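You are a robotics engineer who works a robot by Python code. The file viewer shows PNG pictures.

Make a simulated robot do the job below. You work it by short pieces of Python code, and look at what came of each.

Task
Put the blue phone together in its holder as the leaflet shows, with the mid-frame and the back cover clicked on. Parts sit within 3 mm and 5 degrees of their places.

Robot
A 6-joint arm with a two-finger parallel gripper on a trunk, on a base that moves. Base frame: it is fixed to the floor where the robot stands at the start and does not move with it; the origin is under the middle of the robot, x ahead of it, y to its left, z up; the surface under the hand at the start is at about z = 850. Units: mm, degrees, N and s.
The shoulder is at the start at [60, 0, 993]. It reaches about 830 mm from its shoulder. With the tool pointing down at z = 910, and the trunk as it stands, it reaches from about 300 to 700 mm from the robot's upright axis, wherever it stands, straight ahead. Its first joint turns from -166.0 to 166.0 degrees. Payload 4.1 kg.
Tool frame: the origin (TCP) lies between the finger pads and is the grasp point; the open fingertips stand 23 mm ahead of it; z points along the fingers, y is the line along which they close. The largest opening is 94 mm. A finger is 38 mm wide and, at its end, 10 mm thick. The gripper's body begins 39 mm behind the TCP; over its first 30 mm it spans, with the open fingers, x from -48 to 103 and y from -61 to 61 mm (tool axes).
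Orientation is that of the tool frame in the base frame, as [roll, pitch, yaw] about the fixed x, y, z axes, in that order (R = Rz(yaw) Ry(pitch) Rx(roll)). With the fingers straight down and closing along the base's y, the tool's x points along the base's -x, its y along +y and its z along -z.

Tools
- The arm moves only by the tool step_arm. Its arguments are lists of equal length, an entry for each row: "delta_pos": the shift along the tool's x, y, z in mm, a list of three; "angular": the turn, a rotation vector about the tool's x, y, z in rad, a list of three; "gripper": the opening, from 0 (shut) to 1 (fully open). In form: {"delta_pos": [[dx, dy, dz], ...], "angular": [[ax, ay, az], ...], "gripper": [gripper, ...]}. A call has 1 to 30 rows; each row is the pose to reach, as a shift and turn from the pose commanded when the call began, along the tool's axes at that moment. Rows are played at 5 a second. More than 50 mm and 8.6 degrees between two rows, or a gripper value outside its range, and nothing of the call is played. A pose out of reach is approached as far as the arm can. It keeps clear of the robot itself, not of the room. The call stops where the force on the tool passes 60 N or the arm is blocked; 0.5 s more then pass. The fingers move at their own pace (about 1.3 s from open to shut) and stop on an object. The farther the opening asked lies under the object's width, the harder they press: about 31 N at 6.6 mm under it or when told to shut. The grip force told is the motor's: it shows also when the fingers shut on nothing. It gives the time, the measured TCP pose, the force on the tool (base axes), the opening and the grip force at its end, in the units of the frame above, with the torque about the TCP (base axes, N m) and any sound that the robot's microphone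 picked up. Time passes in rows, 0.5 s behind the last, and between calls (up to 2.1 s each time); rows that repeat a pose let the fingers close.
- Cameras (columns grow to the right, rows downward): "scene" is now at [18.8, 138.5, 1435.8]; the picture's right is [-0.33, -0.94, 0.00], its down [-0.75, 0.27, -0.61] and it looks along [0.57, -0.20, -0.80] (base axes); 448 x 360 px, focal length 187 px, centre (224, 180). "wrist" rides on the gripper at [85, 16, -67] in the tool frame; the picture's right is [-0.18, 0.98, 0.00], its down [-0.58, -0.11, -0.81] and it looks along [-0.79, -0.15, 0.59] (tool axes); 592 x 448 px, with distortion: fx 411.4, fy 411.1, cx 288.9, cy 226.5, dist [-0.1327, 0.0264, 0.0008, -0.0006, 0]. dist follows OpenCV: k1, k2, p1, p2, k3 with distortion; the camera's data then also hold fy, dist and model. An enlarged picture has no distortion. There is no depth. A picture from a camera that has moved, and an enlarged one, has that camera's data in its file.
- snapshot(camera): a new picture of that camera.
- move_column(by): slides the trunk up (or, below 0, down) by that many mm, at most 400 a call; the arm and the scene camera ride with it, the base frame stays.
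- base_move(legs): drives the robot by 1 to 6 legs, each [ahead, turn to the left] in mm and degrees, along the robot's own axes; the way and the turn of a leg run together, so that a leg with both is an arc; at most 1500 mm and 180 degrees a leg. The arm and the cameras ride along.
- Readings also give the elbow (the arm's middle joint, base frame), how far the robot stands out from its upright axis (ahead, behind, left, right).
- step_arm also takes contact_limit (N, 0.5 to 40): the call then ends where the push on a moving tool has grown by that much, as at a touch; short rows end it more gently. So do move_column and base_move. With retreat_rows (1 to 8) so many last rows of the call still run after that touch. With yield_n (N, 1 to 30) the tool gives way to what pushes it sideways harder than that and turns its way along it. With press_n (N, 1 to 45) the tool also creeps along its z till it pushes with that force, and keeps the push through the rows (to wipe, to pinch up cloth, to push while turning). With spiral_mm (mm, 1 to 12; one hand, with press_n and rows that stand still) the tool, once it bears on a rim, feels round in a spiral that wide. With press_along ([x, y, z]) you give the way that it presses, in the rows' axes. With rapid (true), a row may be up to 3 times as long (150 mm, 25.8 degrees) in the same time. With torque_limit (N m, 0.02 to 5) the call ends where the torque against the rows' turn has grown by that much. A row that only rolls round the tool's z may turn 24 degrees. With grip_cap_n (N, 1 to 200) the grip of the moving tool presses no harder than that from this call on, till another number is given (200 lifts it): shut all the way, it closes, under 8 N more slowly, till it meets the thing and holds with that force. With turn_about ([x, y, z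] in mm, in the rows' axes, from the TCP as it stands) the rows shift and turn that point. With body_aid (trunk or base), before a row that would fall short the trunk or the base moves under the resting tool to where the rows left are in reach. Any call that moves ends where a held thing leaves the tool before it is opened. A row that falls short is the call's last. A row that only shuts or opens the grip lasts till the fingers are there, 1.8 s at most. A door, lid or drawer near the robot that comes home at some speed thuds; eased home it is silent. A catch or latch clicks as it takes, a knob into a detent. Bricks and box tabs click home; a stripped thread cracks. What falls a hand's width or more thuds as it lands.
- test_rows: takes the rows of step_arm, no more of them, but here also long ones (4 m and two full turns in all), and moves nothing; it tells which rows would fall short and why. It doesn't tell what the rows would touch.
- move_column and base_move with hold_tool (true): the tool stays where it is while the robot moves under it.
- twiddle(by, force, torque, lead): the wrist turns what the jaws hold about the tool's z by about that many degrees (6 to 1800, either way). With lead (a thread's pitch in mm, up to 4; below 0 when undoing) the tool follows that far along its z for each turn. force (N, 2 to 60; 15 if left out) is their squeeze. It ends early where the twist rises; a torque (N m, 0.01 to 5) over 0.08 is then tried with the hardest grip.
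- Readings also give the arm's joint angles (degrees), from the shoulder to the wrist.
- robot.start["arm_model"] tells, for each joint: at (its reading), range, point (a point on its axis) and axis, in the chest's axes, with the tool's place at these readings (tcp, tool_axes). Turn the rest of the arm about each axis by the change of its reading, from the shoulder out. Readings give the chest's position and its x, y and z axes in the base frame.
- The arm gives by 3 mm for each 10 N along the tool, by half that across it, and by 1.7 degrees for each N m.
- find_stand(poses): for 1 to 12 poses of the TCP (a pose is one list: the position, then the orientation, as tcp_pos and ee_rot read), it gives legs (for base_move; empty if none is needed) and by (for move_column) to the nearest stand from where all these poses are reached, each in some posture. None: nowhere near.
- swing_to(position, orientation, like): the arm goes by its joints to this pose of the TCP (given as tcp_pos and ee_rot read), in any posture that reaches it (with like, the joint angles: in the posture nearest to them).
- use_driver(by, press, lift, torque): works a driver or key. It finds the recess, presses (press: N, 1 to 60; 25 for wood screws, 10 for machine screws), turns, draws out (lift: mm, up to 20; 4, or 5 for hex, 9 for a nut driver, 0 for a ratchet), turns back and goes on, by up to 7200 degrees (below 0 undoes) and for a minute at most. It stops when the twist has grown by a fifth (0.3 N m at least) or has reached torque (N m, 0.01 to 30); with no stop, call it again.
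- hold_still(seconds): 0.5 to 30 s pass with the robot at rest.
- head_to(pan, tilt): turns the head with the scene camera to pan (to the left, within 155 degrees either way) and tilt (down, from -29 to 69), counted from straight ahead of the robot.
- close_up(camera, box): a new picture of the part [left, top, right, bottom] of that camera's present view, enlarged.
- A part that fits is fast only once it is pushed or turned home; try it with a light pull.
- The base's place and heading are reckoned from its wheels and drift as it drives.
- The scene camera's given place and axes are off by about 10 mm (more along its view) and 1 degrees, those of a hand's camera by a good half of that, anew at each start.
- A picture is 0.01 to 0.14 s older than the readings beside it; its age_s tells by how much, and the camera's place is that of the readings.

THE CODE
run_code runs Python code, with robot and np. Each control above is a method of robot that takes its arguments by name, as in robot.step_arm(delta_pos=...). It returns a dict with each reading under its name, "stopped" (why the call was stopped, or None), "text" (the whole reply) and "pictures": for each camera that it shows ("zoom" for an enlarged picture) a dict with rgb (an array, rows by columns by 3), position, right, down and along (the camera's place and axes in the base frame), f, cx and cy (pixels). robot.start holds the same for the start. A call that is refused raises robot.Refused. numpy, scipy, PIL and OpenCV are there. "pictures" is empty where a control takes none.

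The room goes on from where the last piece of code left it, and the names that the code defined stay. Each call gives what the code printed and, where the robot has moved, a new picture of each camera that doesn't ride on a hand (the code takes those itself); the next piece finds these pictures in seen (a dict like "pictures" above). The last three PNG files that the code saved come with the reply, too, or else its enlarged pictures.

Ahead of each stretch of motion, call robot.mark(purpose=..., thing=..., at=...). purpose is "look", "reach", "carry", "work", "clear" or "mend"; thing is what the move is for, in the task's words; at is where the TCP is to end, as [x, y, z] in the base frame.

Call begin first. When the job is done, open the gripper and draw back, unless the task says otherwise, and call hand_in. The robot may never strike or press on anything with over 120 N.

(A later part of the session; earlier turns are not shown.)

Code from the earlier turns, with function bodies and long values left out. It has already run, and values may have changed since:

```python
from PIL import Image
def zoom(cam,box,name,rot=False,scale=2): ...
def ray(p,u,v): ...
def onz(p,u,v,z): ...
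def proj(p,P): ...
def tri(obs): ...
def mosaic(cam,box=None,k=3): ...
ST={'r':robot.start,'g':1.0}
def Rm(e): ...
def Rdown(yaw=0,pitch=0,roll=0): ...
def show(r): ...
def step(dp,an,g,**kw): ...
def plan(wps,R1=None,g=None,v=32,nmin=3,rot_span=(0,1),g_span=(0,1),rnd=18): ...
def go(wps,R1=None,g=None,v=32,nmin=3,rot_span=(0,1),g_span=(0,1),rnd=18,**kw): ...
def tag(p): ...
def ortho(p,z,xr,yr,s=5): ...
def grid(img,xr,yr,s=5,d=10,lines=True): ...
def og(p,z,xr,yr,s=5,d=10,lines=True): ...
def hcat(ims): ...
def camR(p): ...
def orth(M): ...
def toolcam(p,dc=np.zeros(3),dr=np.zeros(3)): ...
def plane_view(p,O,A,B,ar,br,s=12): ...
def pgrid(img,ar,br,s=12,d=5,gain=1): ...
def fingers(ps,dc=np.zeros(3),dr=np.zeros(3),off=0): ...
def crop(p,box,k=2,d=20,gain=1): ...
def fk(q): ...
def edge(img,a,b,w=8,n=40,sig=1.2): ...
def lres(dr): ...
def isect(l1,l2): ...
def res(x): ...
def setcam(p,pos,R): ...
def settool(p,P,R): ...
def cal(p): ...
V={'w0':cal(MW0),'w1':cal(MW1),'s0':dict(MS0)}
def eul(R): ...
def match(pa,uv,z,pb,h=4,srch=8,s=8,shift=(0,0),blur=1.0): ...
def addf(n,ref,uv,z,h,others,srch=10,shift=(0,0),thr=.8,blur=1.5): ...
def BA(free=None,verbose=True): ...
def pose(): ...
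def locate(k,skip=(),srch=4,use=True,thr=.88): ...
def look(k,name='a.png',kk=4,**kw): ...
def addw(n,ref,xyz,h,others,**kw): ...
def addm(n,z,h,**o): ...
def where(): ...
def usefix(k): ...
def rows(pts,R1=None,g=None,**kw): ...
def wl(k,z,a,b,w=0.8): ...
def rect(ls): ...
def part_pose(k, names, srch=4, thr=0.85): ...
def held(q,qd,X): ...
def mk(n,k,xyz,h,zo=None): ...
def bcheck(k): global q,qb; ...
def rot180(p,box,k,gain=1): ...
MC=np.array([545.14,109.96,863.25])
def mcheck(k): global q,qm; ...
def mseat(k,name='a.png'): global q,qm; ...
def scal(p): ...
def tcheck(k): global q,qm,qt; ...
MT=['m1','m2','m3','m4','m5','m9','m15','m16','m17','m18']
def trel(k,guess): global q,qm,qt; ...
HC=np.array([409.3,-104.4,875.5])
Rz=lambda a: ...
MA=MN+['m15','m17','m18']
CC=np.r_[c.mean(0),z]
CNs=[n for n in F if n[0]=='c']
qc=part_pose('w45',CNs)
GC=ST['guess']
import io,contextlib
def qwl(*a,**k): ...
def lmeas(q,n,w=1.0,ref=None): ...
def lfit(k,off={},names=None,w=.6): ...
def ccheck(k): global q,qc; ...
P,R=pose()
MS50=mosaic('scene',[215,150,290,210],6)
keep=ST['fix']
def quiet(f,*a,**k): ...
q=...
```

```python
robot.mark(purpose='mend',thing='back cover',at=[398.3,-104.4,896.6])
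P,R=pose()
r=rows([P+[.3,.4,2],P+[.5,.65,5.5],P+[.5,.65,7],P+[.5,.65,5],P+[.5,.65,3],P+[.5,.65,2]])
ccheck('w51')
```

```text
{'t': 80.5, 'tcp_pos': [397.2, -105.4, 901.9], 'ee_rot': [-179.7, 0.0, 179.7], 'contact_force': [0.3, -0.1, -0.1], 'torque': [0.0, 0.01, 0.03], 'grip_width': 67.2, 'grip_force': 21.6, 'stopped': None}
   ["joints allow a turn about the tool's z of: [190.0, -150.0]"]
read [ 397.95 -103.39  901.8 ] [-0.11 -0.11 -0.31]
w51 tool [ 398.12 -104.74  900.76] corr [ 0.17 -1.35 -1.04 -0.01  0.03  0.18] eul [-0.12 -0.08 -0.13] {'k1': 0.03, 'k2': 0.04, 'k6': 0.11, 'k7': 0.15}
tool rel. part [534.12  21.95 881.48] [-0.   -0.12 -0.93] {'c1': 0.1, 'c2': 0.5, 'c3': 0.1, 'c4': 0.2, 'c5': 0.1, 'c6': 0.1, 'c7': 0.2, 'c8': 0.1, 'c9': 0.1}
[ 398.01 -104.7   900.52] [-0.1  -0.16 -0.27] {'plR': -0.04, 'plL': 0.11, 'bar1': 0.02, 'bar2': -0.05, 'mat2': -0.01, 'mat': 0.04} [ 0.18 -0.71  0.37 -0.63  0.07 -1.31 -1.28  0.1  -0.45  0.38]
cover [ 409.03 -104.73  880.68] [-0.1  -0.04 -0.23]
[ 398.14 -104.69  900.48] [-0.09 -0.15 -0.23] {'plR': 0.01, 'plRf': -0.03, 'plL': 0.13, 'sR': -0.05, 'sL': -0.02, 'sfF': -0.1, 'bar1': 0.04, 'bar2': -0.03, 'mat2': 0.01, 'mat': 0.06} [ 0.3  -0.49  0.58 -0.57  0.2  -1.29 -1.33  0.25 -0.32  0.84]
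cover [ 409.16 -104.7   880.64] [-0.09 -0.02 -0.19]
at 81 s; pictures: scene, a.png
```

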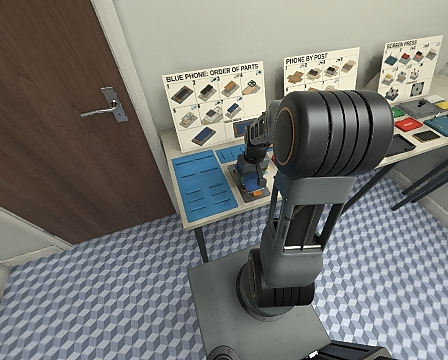

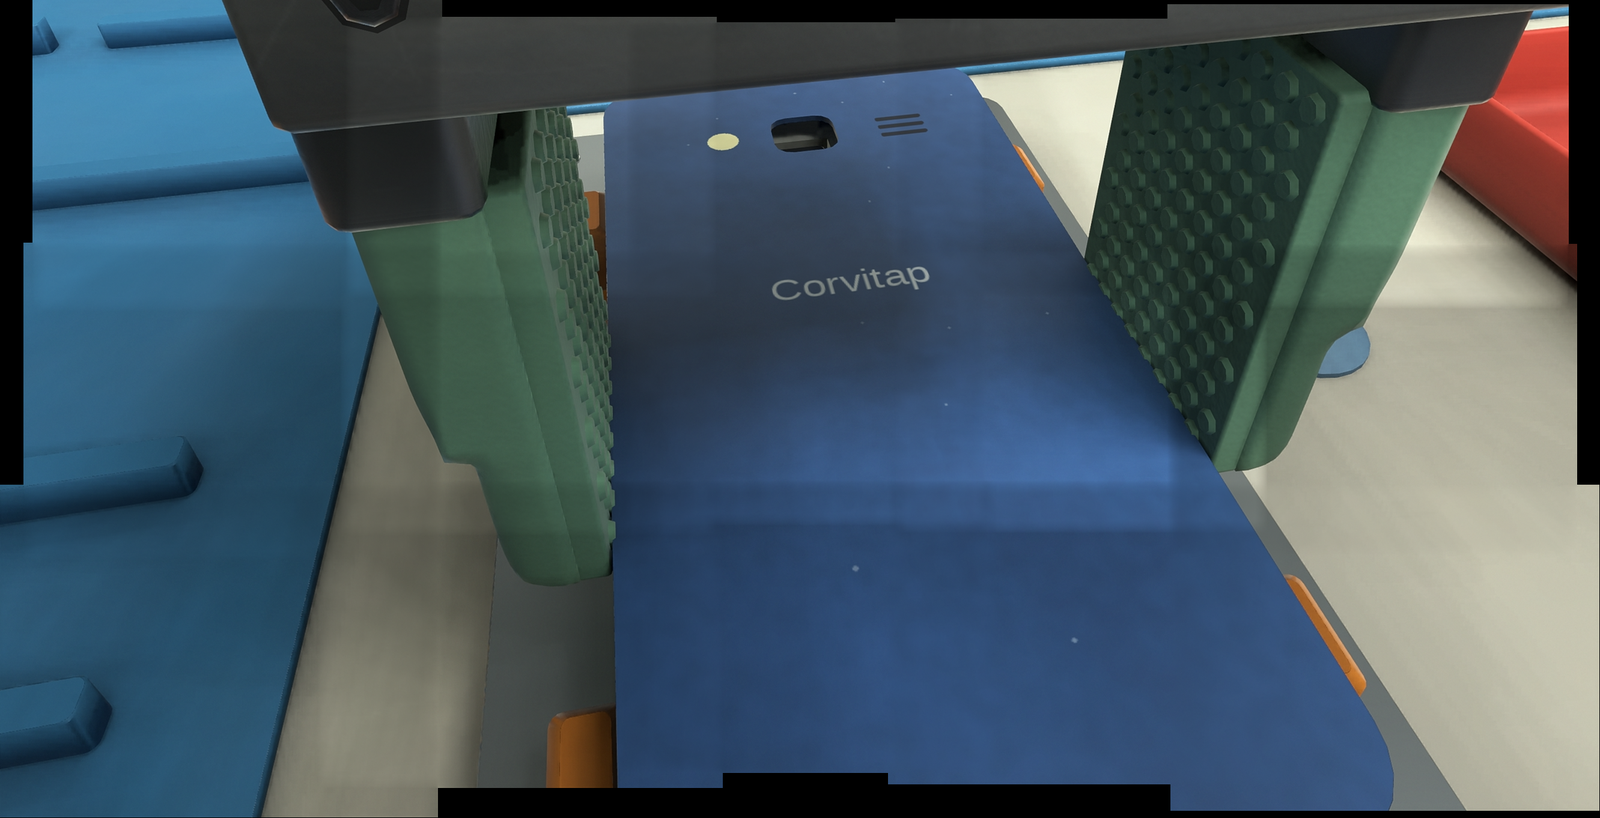

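```python
P,R=pose()
r=rows([P+[0,.25,-d] for d in(1,2.3,3.5,4.5,5.2)],contact_limit=8)
if r['stopped'] is None:
    r=step([[0,0,d] for d in(2.5,5,7,8)],[[0,0,0]]*4,[ST['g']]*4,contact_limit=24)
ccheck('w52')
```

```text
{'t': 81.7, 'tcp_pos': [397.9, -106.1, 897.1], 'ee_rot': [-179.8, 0.0, 179.7], 'contact_force': [-3.9, 0.1, 3.7], 'torque': [0.12, 0.0, 0.06], 'grip_width': 67.2, 'grip_force': 20.6, 'stopped': None}
   ["joints allow a turn about the tool's z of: [190.0, -150.0]", 'heard: snap']
{'t': 82.8, 'tcp_pos': [397.9, -106.0, 896.8], 'ee_rot': [-179.5, 0.2, 179.7], 'contact_force': [-4.8, -1.0, 26.2], 'torque': [-0.05, 0.12, 0.01], 'grip_width': 67.4, 'grip_force': 21.2, 'stopped': None}
   ["joints allow a turn about the tool's z of: [190.0, -150.0]"]
read [ 397.77 -104.16  896.83] [-0.37 -0.29 -0.22]
w52 tool [ 397.97 -104.51  896.38] corr [ 0.2  -0.35 -0.45  0.12 -0.02  0.05] eul [-0.25 -0.3  -0.17] {'k1': 0.08, 'k2': 0.12, 'k3': 0.05, 'k4': 0.13, 'k5': 0.16, 'k6': 0.07, 'k7': 0.24}
tool rel. part [534.14  22.1  881.25] [-0.28 -0.19 -0.95] {'c1': 0.1, 'c2': 0.1, 'c3': 0.1, 'c4': 0.2, 'c5': 0.1, 'c6': 0.1, 'c7': 0.2, 'c8': 0.1, 'c9': 0.1}
[ 398.05 -104.4   896.43] [-0.39 -0.51 -0.14] {'plR': -0.07, 'plL': 0.17, 'bar1': 0.04, 'bar2': -0.03, 'mat2': -0.03, 'mat': 0.04} [-0.12 -0.36  0.39 -1.3   0.28 -0.24 -0.4  -0.21 -2.22  0.8 ]
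cover [ 409.15 -104.55  876.87] [-0.11 -0.32 -0.08]
[ 398.28 -104.35  896.31] [-0.42 -0.52 -0.06] {'plR': -0.0, 'plRf': -0.02, 'plL': 0.15, 'sR': -0.02, 'sL': 0.04, 'sfF': 0.41, 'bar1': -0.02, 'bar2': -0.04, 'mat2': -0.09, 'mat': 0.01} [-0.52 -0.63  0.32 -1.92  0.51 -0.19 -0.52 -0.49 -2.3   1.59]
cover [ 409.38 -104.49  876.76] [-0.14 -0.33 -0.  ]
at 83 s; pictures: scene, a.png
```

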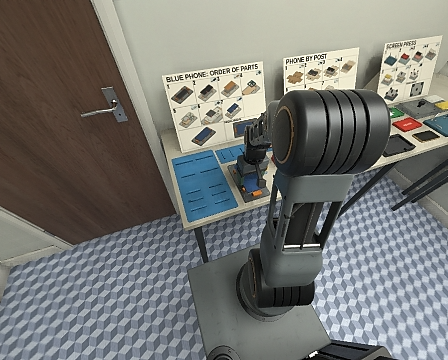

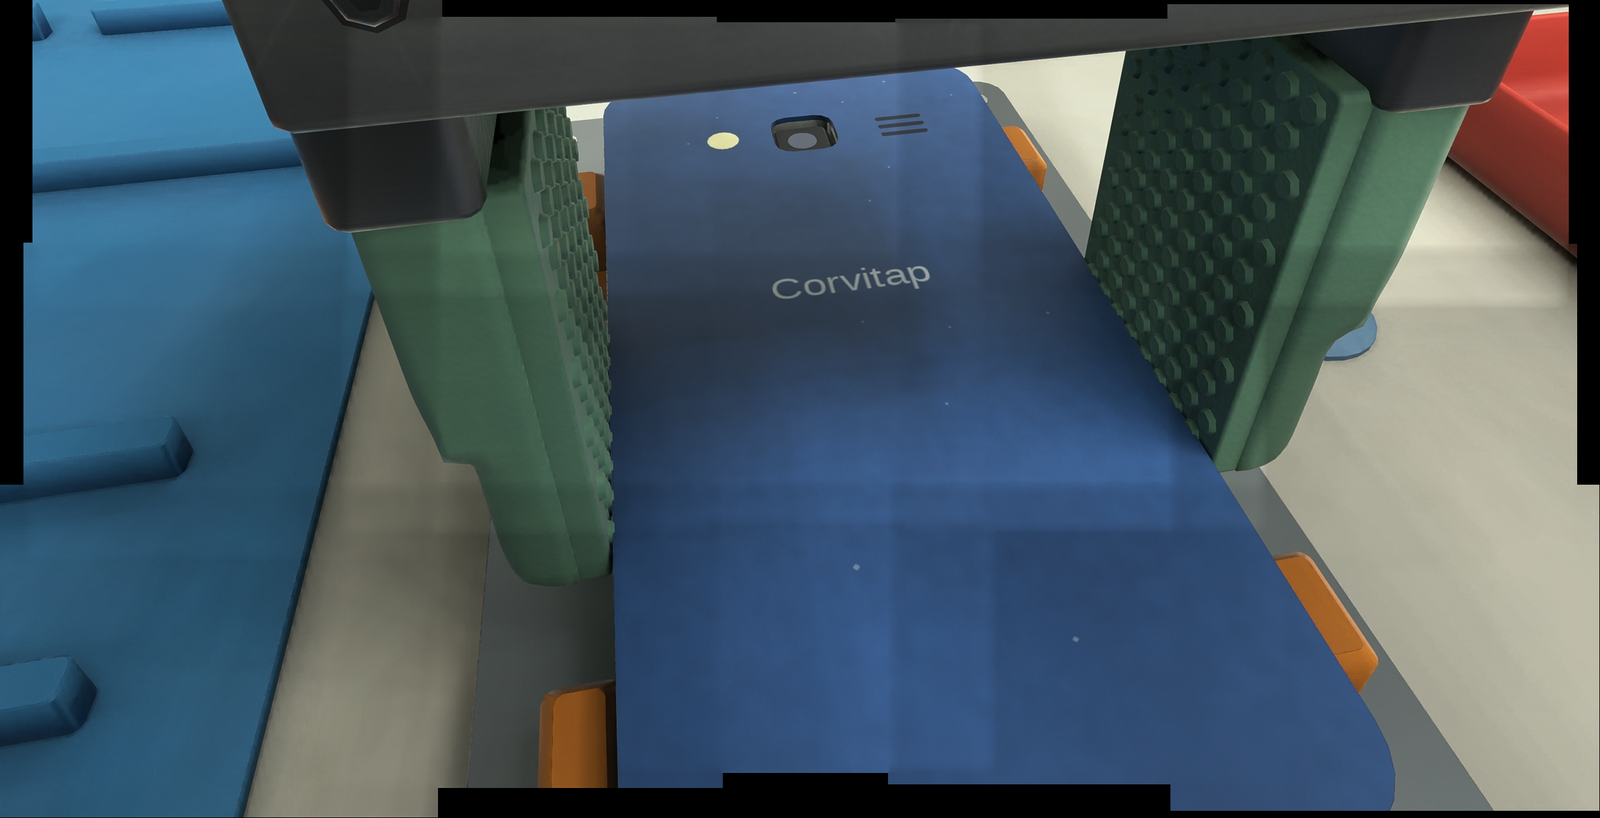

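```python
robot.mark(purpose='work',thing='back cover',at=[398.2,-104.4,896.5])
P,R=pose()
def rel(ds,g=None,**kw):
    return step(np.array(ds,float)@R,[[0,0,0]]*len(ds),[ST['g'] if g is None else g]*len(ds),**kw)
r=rel([[-.2,0,3.5],[-.4,0,6.5],[-.5,0,8],[-.5,0,8.5],[-.5,0,8.5],[-.5,0,8.5]])
fz=r['mean force'][2]
dz=float(np.clip((fz+1.5)/2.5,0,2.5));print('dz',dz)
r=rel([[0,0,dz*.5],[0,0,dz*.85],[0,0,dz],[0,0,dz],[0,0,dz]])
def ccheck(k):
    global q,qc
    q=look(k,thr=.85);ST['guess']=GC;qc=part_pose(k,CNs)
    lfit(k,names=['plR','plRf','plL','sR','sL','sfF','bar1','bar2','mat'])
ccheck('w53')
```

```text
{'t': 84.1, 'tcp_pos': [397.9, -106.0, 896.8], 'ee_rot': [-179.5, 0.1, 179.7], 'contact_force': [-0.7, -3.2, 2.5], 'torque': [-0.07, -0.02, 0.02], 'grip_width': 67.3, 'grip_force': 21.1, 'stopped': None}
   ['mean force: [-2.16, -2.83, 3.26]', "joints allow a turn about the tool's z of: [190.0, -150.0]"]
dz 1.904
{'t': 85.2, 'tcp_pos': [398.0, -106.0, 896.9], 'ee_rot': [-179.5, 0.1, 179.7], 'contact_force': [-0.5, -3.2, -2.8], 'torque': [-0.1, -0.06, 0.03], 'grip_width': 67.3, 'grip_force': 21.0, 'stopped': None}
   ['mean force: [-1.17, -2.93, -2.85]', "joints allow a turn about the tool's z of: [190.0, -150.0]"]
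read [ 397.84 -104.19  896.87] [-0.39 -0.17 -0.22]
w53 tool [ 398.02 -104.53  896.38] corr [ 0.19 -0.34 -0.49  0.08 -0.03  0.06] eul [-0.31 -0.2  -0.17] {'k1': 0.05, 'k2': 0.12, 'k3': 0.03, 'k4': 0.14, 'k5': 0.17, 'k6': 0.06, 'k7': 0.25}
tool rel. part [534.11  22.11 881.18] [-0.41 -0.23 -0.97] {'c1': 0.1, 'c2': 0.4, 'c3': 0.1, 'c4': 0.2, 'c5': 0.1, 'c6': 0.1, 'c7': 0.1, 'c8': 0.0, 'c9': 0.1}
[ 398.02 -104.58  896.32] [-0.31 -0.23 -0.2 ] {'plR': 0.01, 'plRf': -0.0, 'plL': 0.14, 'sR': -0.06, 'sL': 0.02, 'sfF': -0.01, 'bar1': 0.01, 'bar2': -0.03, 'mat': 0.03} [-0.09 -0.66  0.6  -0.88  0.19 -0.39 -0.55  0.82 -0.56  0.2 ]
cover [ 409.04 -104.68  876.77] [ 0.1   0.   -0.12]
at 85 s; pictures: scene, a.png
```

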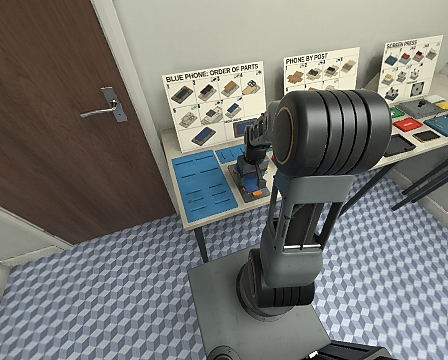

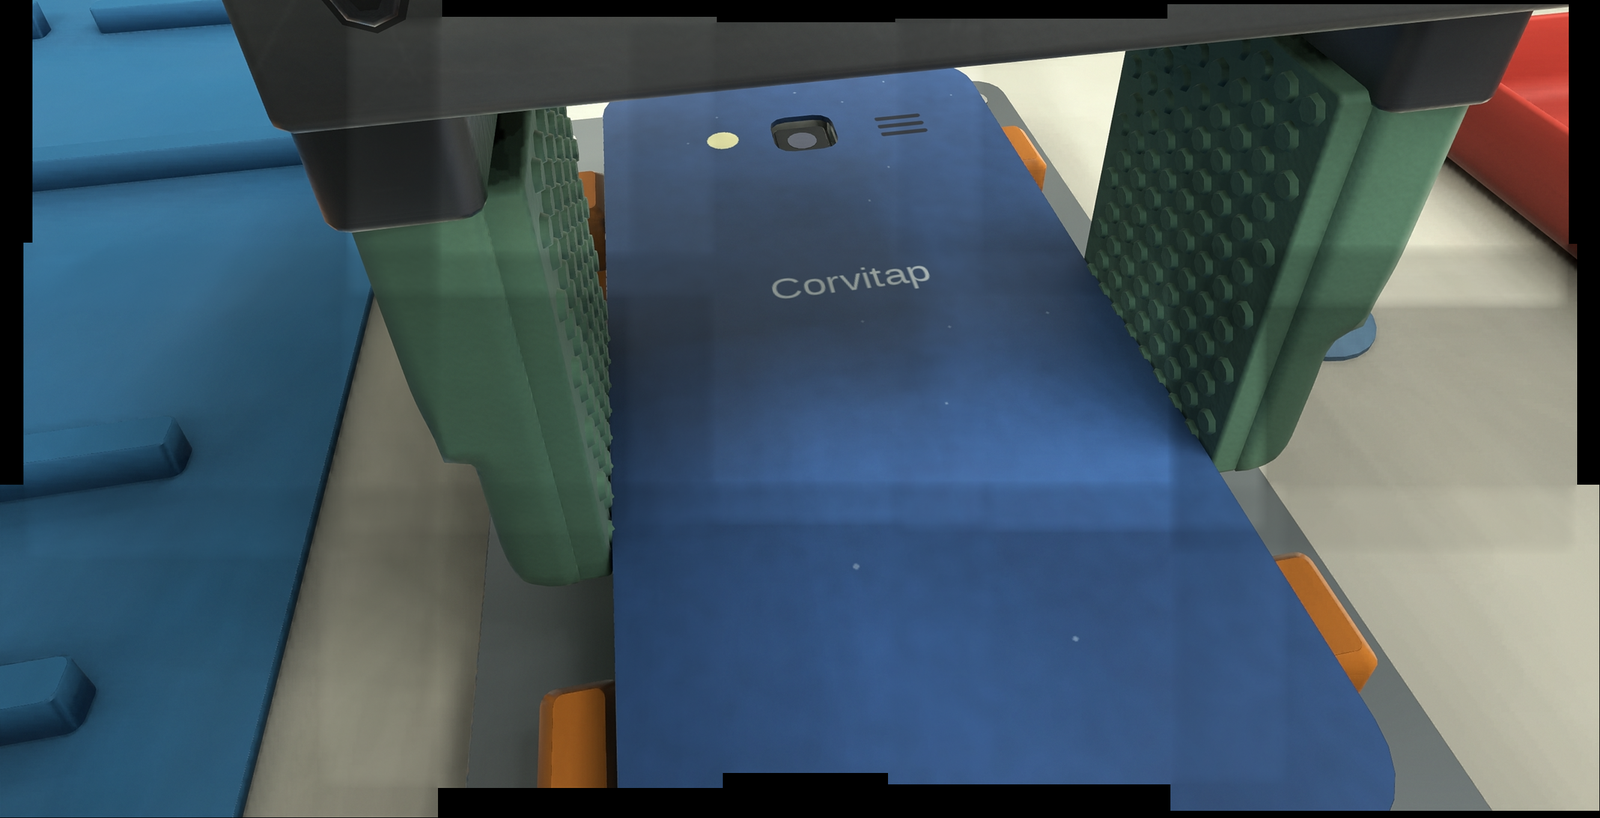

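```python
robot.mark(purpose='clear',thing='back cover',at=[345,-104,985])
P,R=pose()
r=rel([[-.1,-.35,-1.1]]*1+[[-.1,-.35,-1.1]],g=None) if False else step(np.array([[-.1,-.35,-1.1]]*2)@R,[[0,0,0]]*2,[ST['g'],84/94])
assert r['grip_width']>76
ST['fix']=(ST['r'],np.array([398,-104.5,896.3]),R)
r=go([[398,-104.5,945],[345,-104,985]],g=1.0,rnd=25)
q=look('w54',use=False)
MS54=mosaic('scene',[160,100,300,225],6);Image.fromarray(MS54['rgb']).resize((MS54['rgb'].shape[1]*3//2,MS54['rgb'].shape[0]*3//2),Image.LANCZOS).save('b.png')
ST['guess']=(CC+Rz(-.89)@(q['Pt']-[409.3,-104.4,876.8]),Rz(-.89)@q['Rt']);qc=part_pose('w54',CNs)
print('cover',held(q,qc,CC),eul(q['Rt']@qc['Rt'].T@Rdown(-.89)))
```

```text
{'t': 86.1, 'tcp_pos': [398.0, -105.8, 896.9], 'ee_rot': [-179.5, 0.1, 179.7], 'contact_force': [0.3, -0.3, -0.5], 'torque': [-0.03, -0.01, -0.03], 'grip_width': 84.2, 'grip_force': 0.0, 'stopped': None}
   ["joints allow a turn about the tool's z of: [190.0, -150.0]"]
{'t': 87.7, 'tcp_pos': [343.8, -106.1, 986.0], 'ee_rot': [-179.5, 0.1, 179.7], 'contact_force': [-0.4, 1.2, -0.6], 'torque': [-0.02, -0.02, -0.02], 'grip_width': 94.3, 'grip_force': 0.1, 'stopped': None}
   ["joints allow a turn about the tool's z of: [190.0, -150.0]"]
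read [ 343.97 -103.7   984.11] [-0.3  -0.22 -0.3 ]
w54 tool [ 344.74 -104.88  984.1 ] corr [ 0.77 -1.18 -0.01 -0.03 -0.23  0.09] eul [-0.33 -0.45 -0.22] {'k2': 0.12, 'k3': 0.29, 'k4': 0.09, 'k5': 0.16, 'k6': 0.02, 'k7': 0.23}
tool rel. part [480.94  22.44 969.51] [-0.31 -0.23 -1.  ] {'c1': 0.2, 'c2': 0.5, 'c3': 0.2, 'c4': 0.1, 'c5': 0.0, 'c6': 0.2, 'c7': 0.0, 'c8': 0.1, 'c9': 0.1}
cover [ 409.34 -104.64  876.46] [-0.01 -0.22 -0.11]
at 88 s; pictures: scene, a.png, b.png
```

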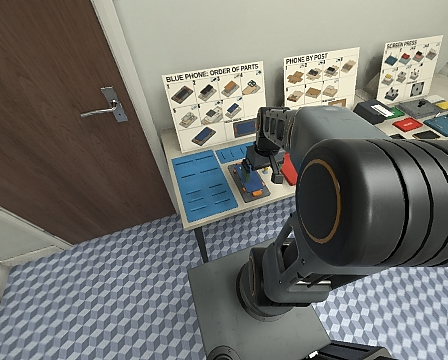

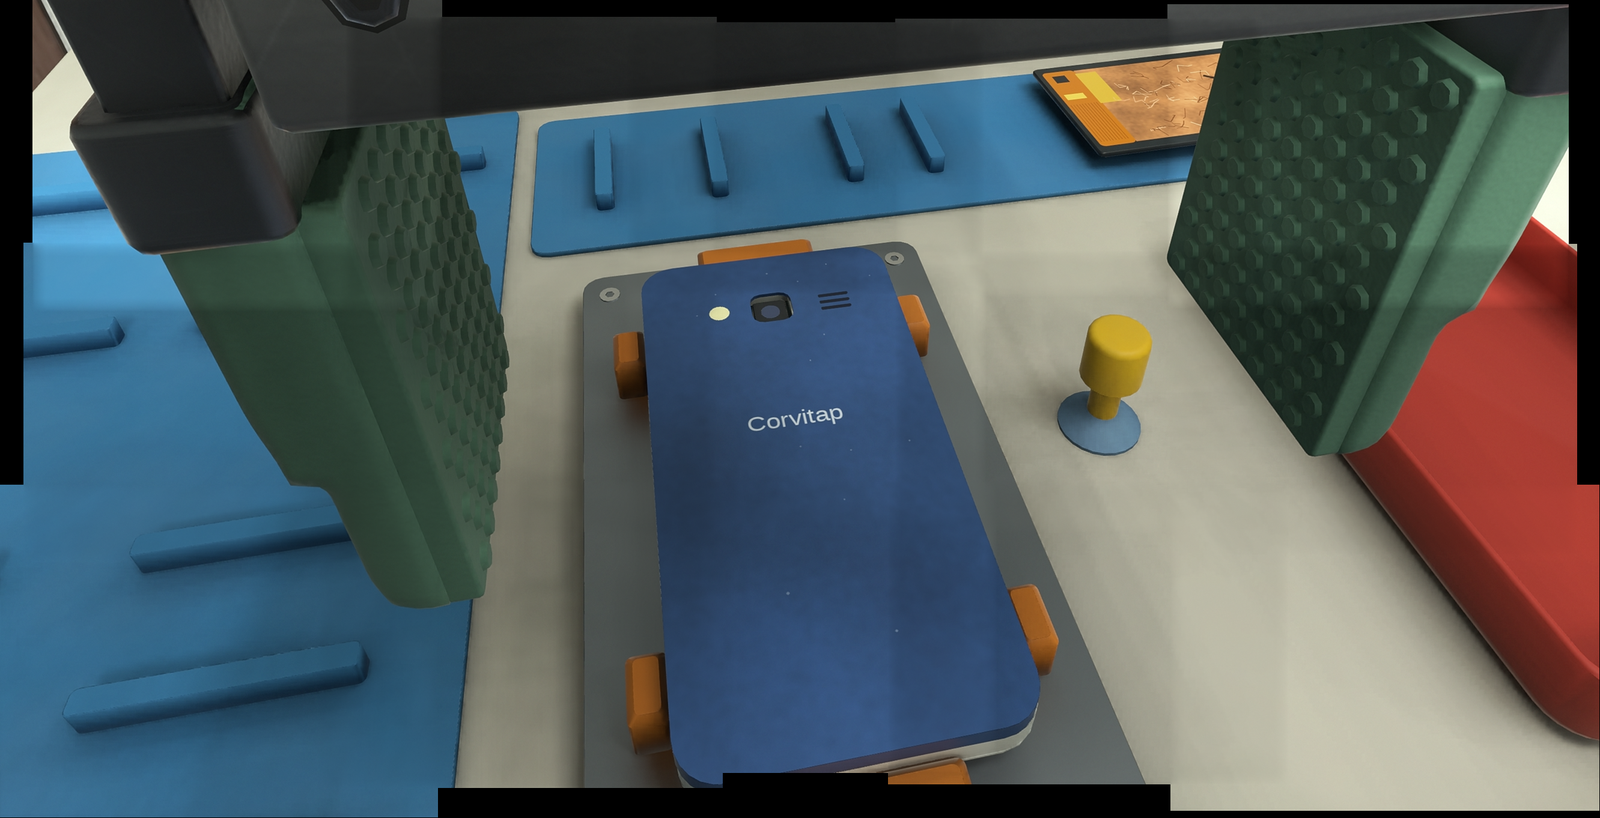

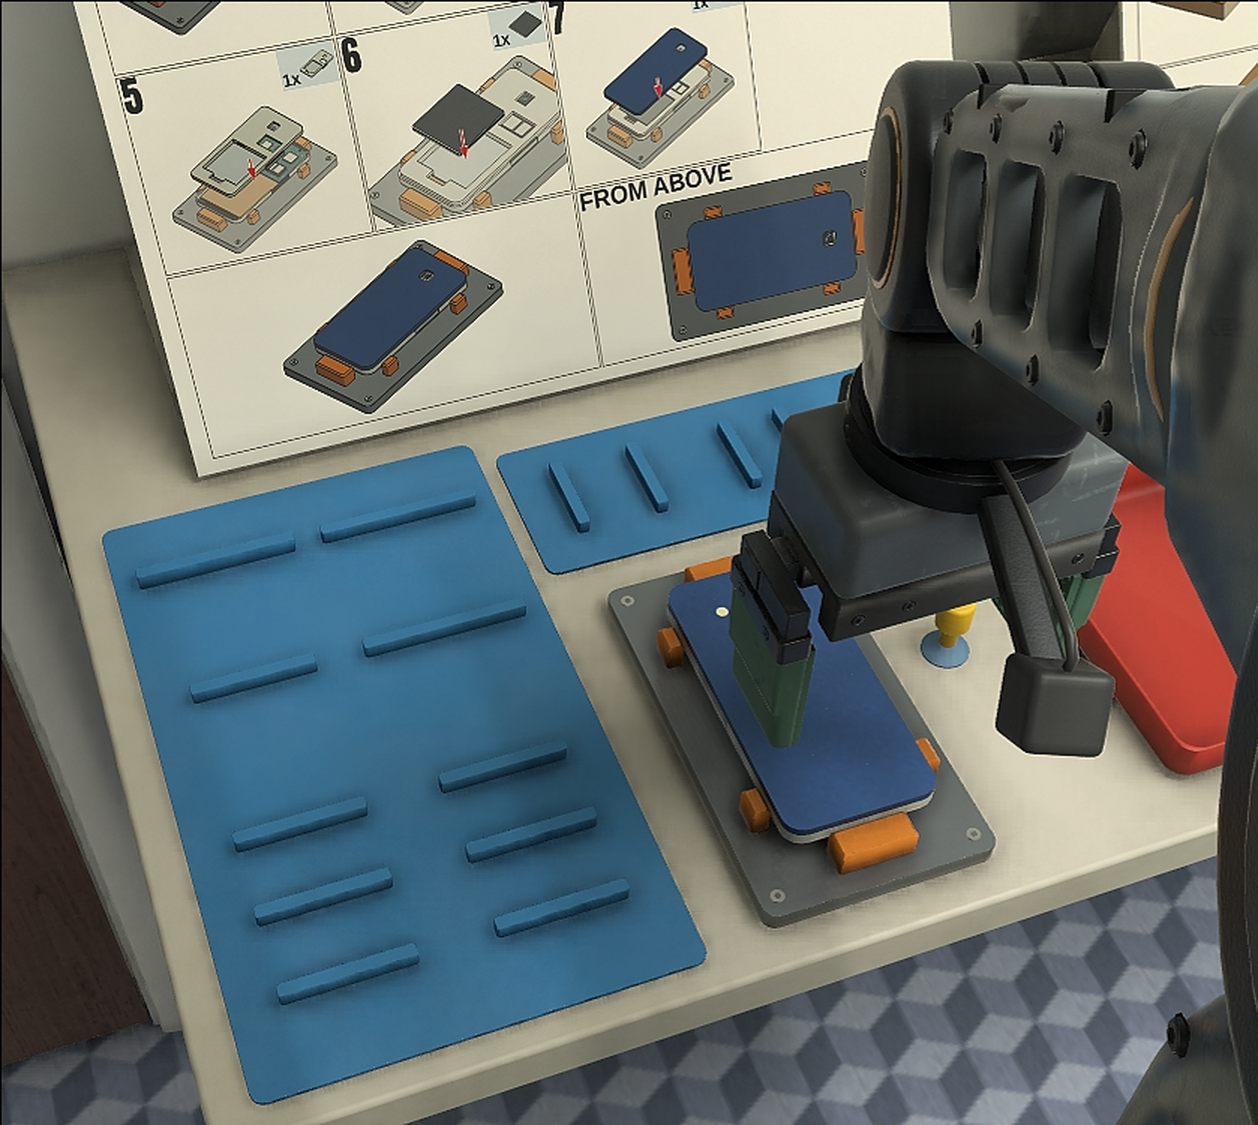

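Request:
hand_in()

```text
Handed in.
```

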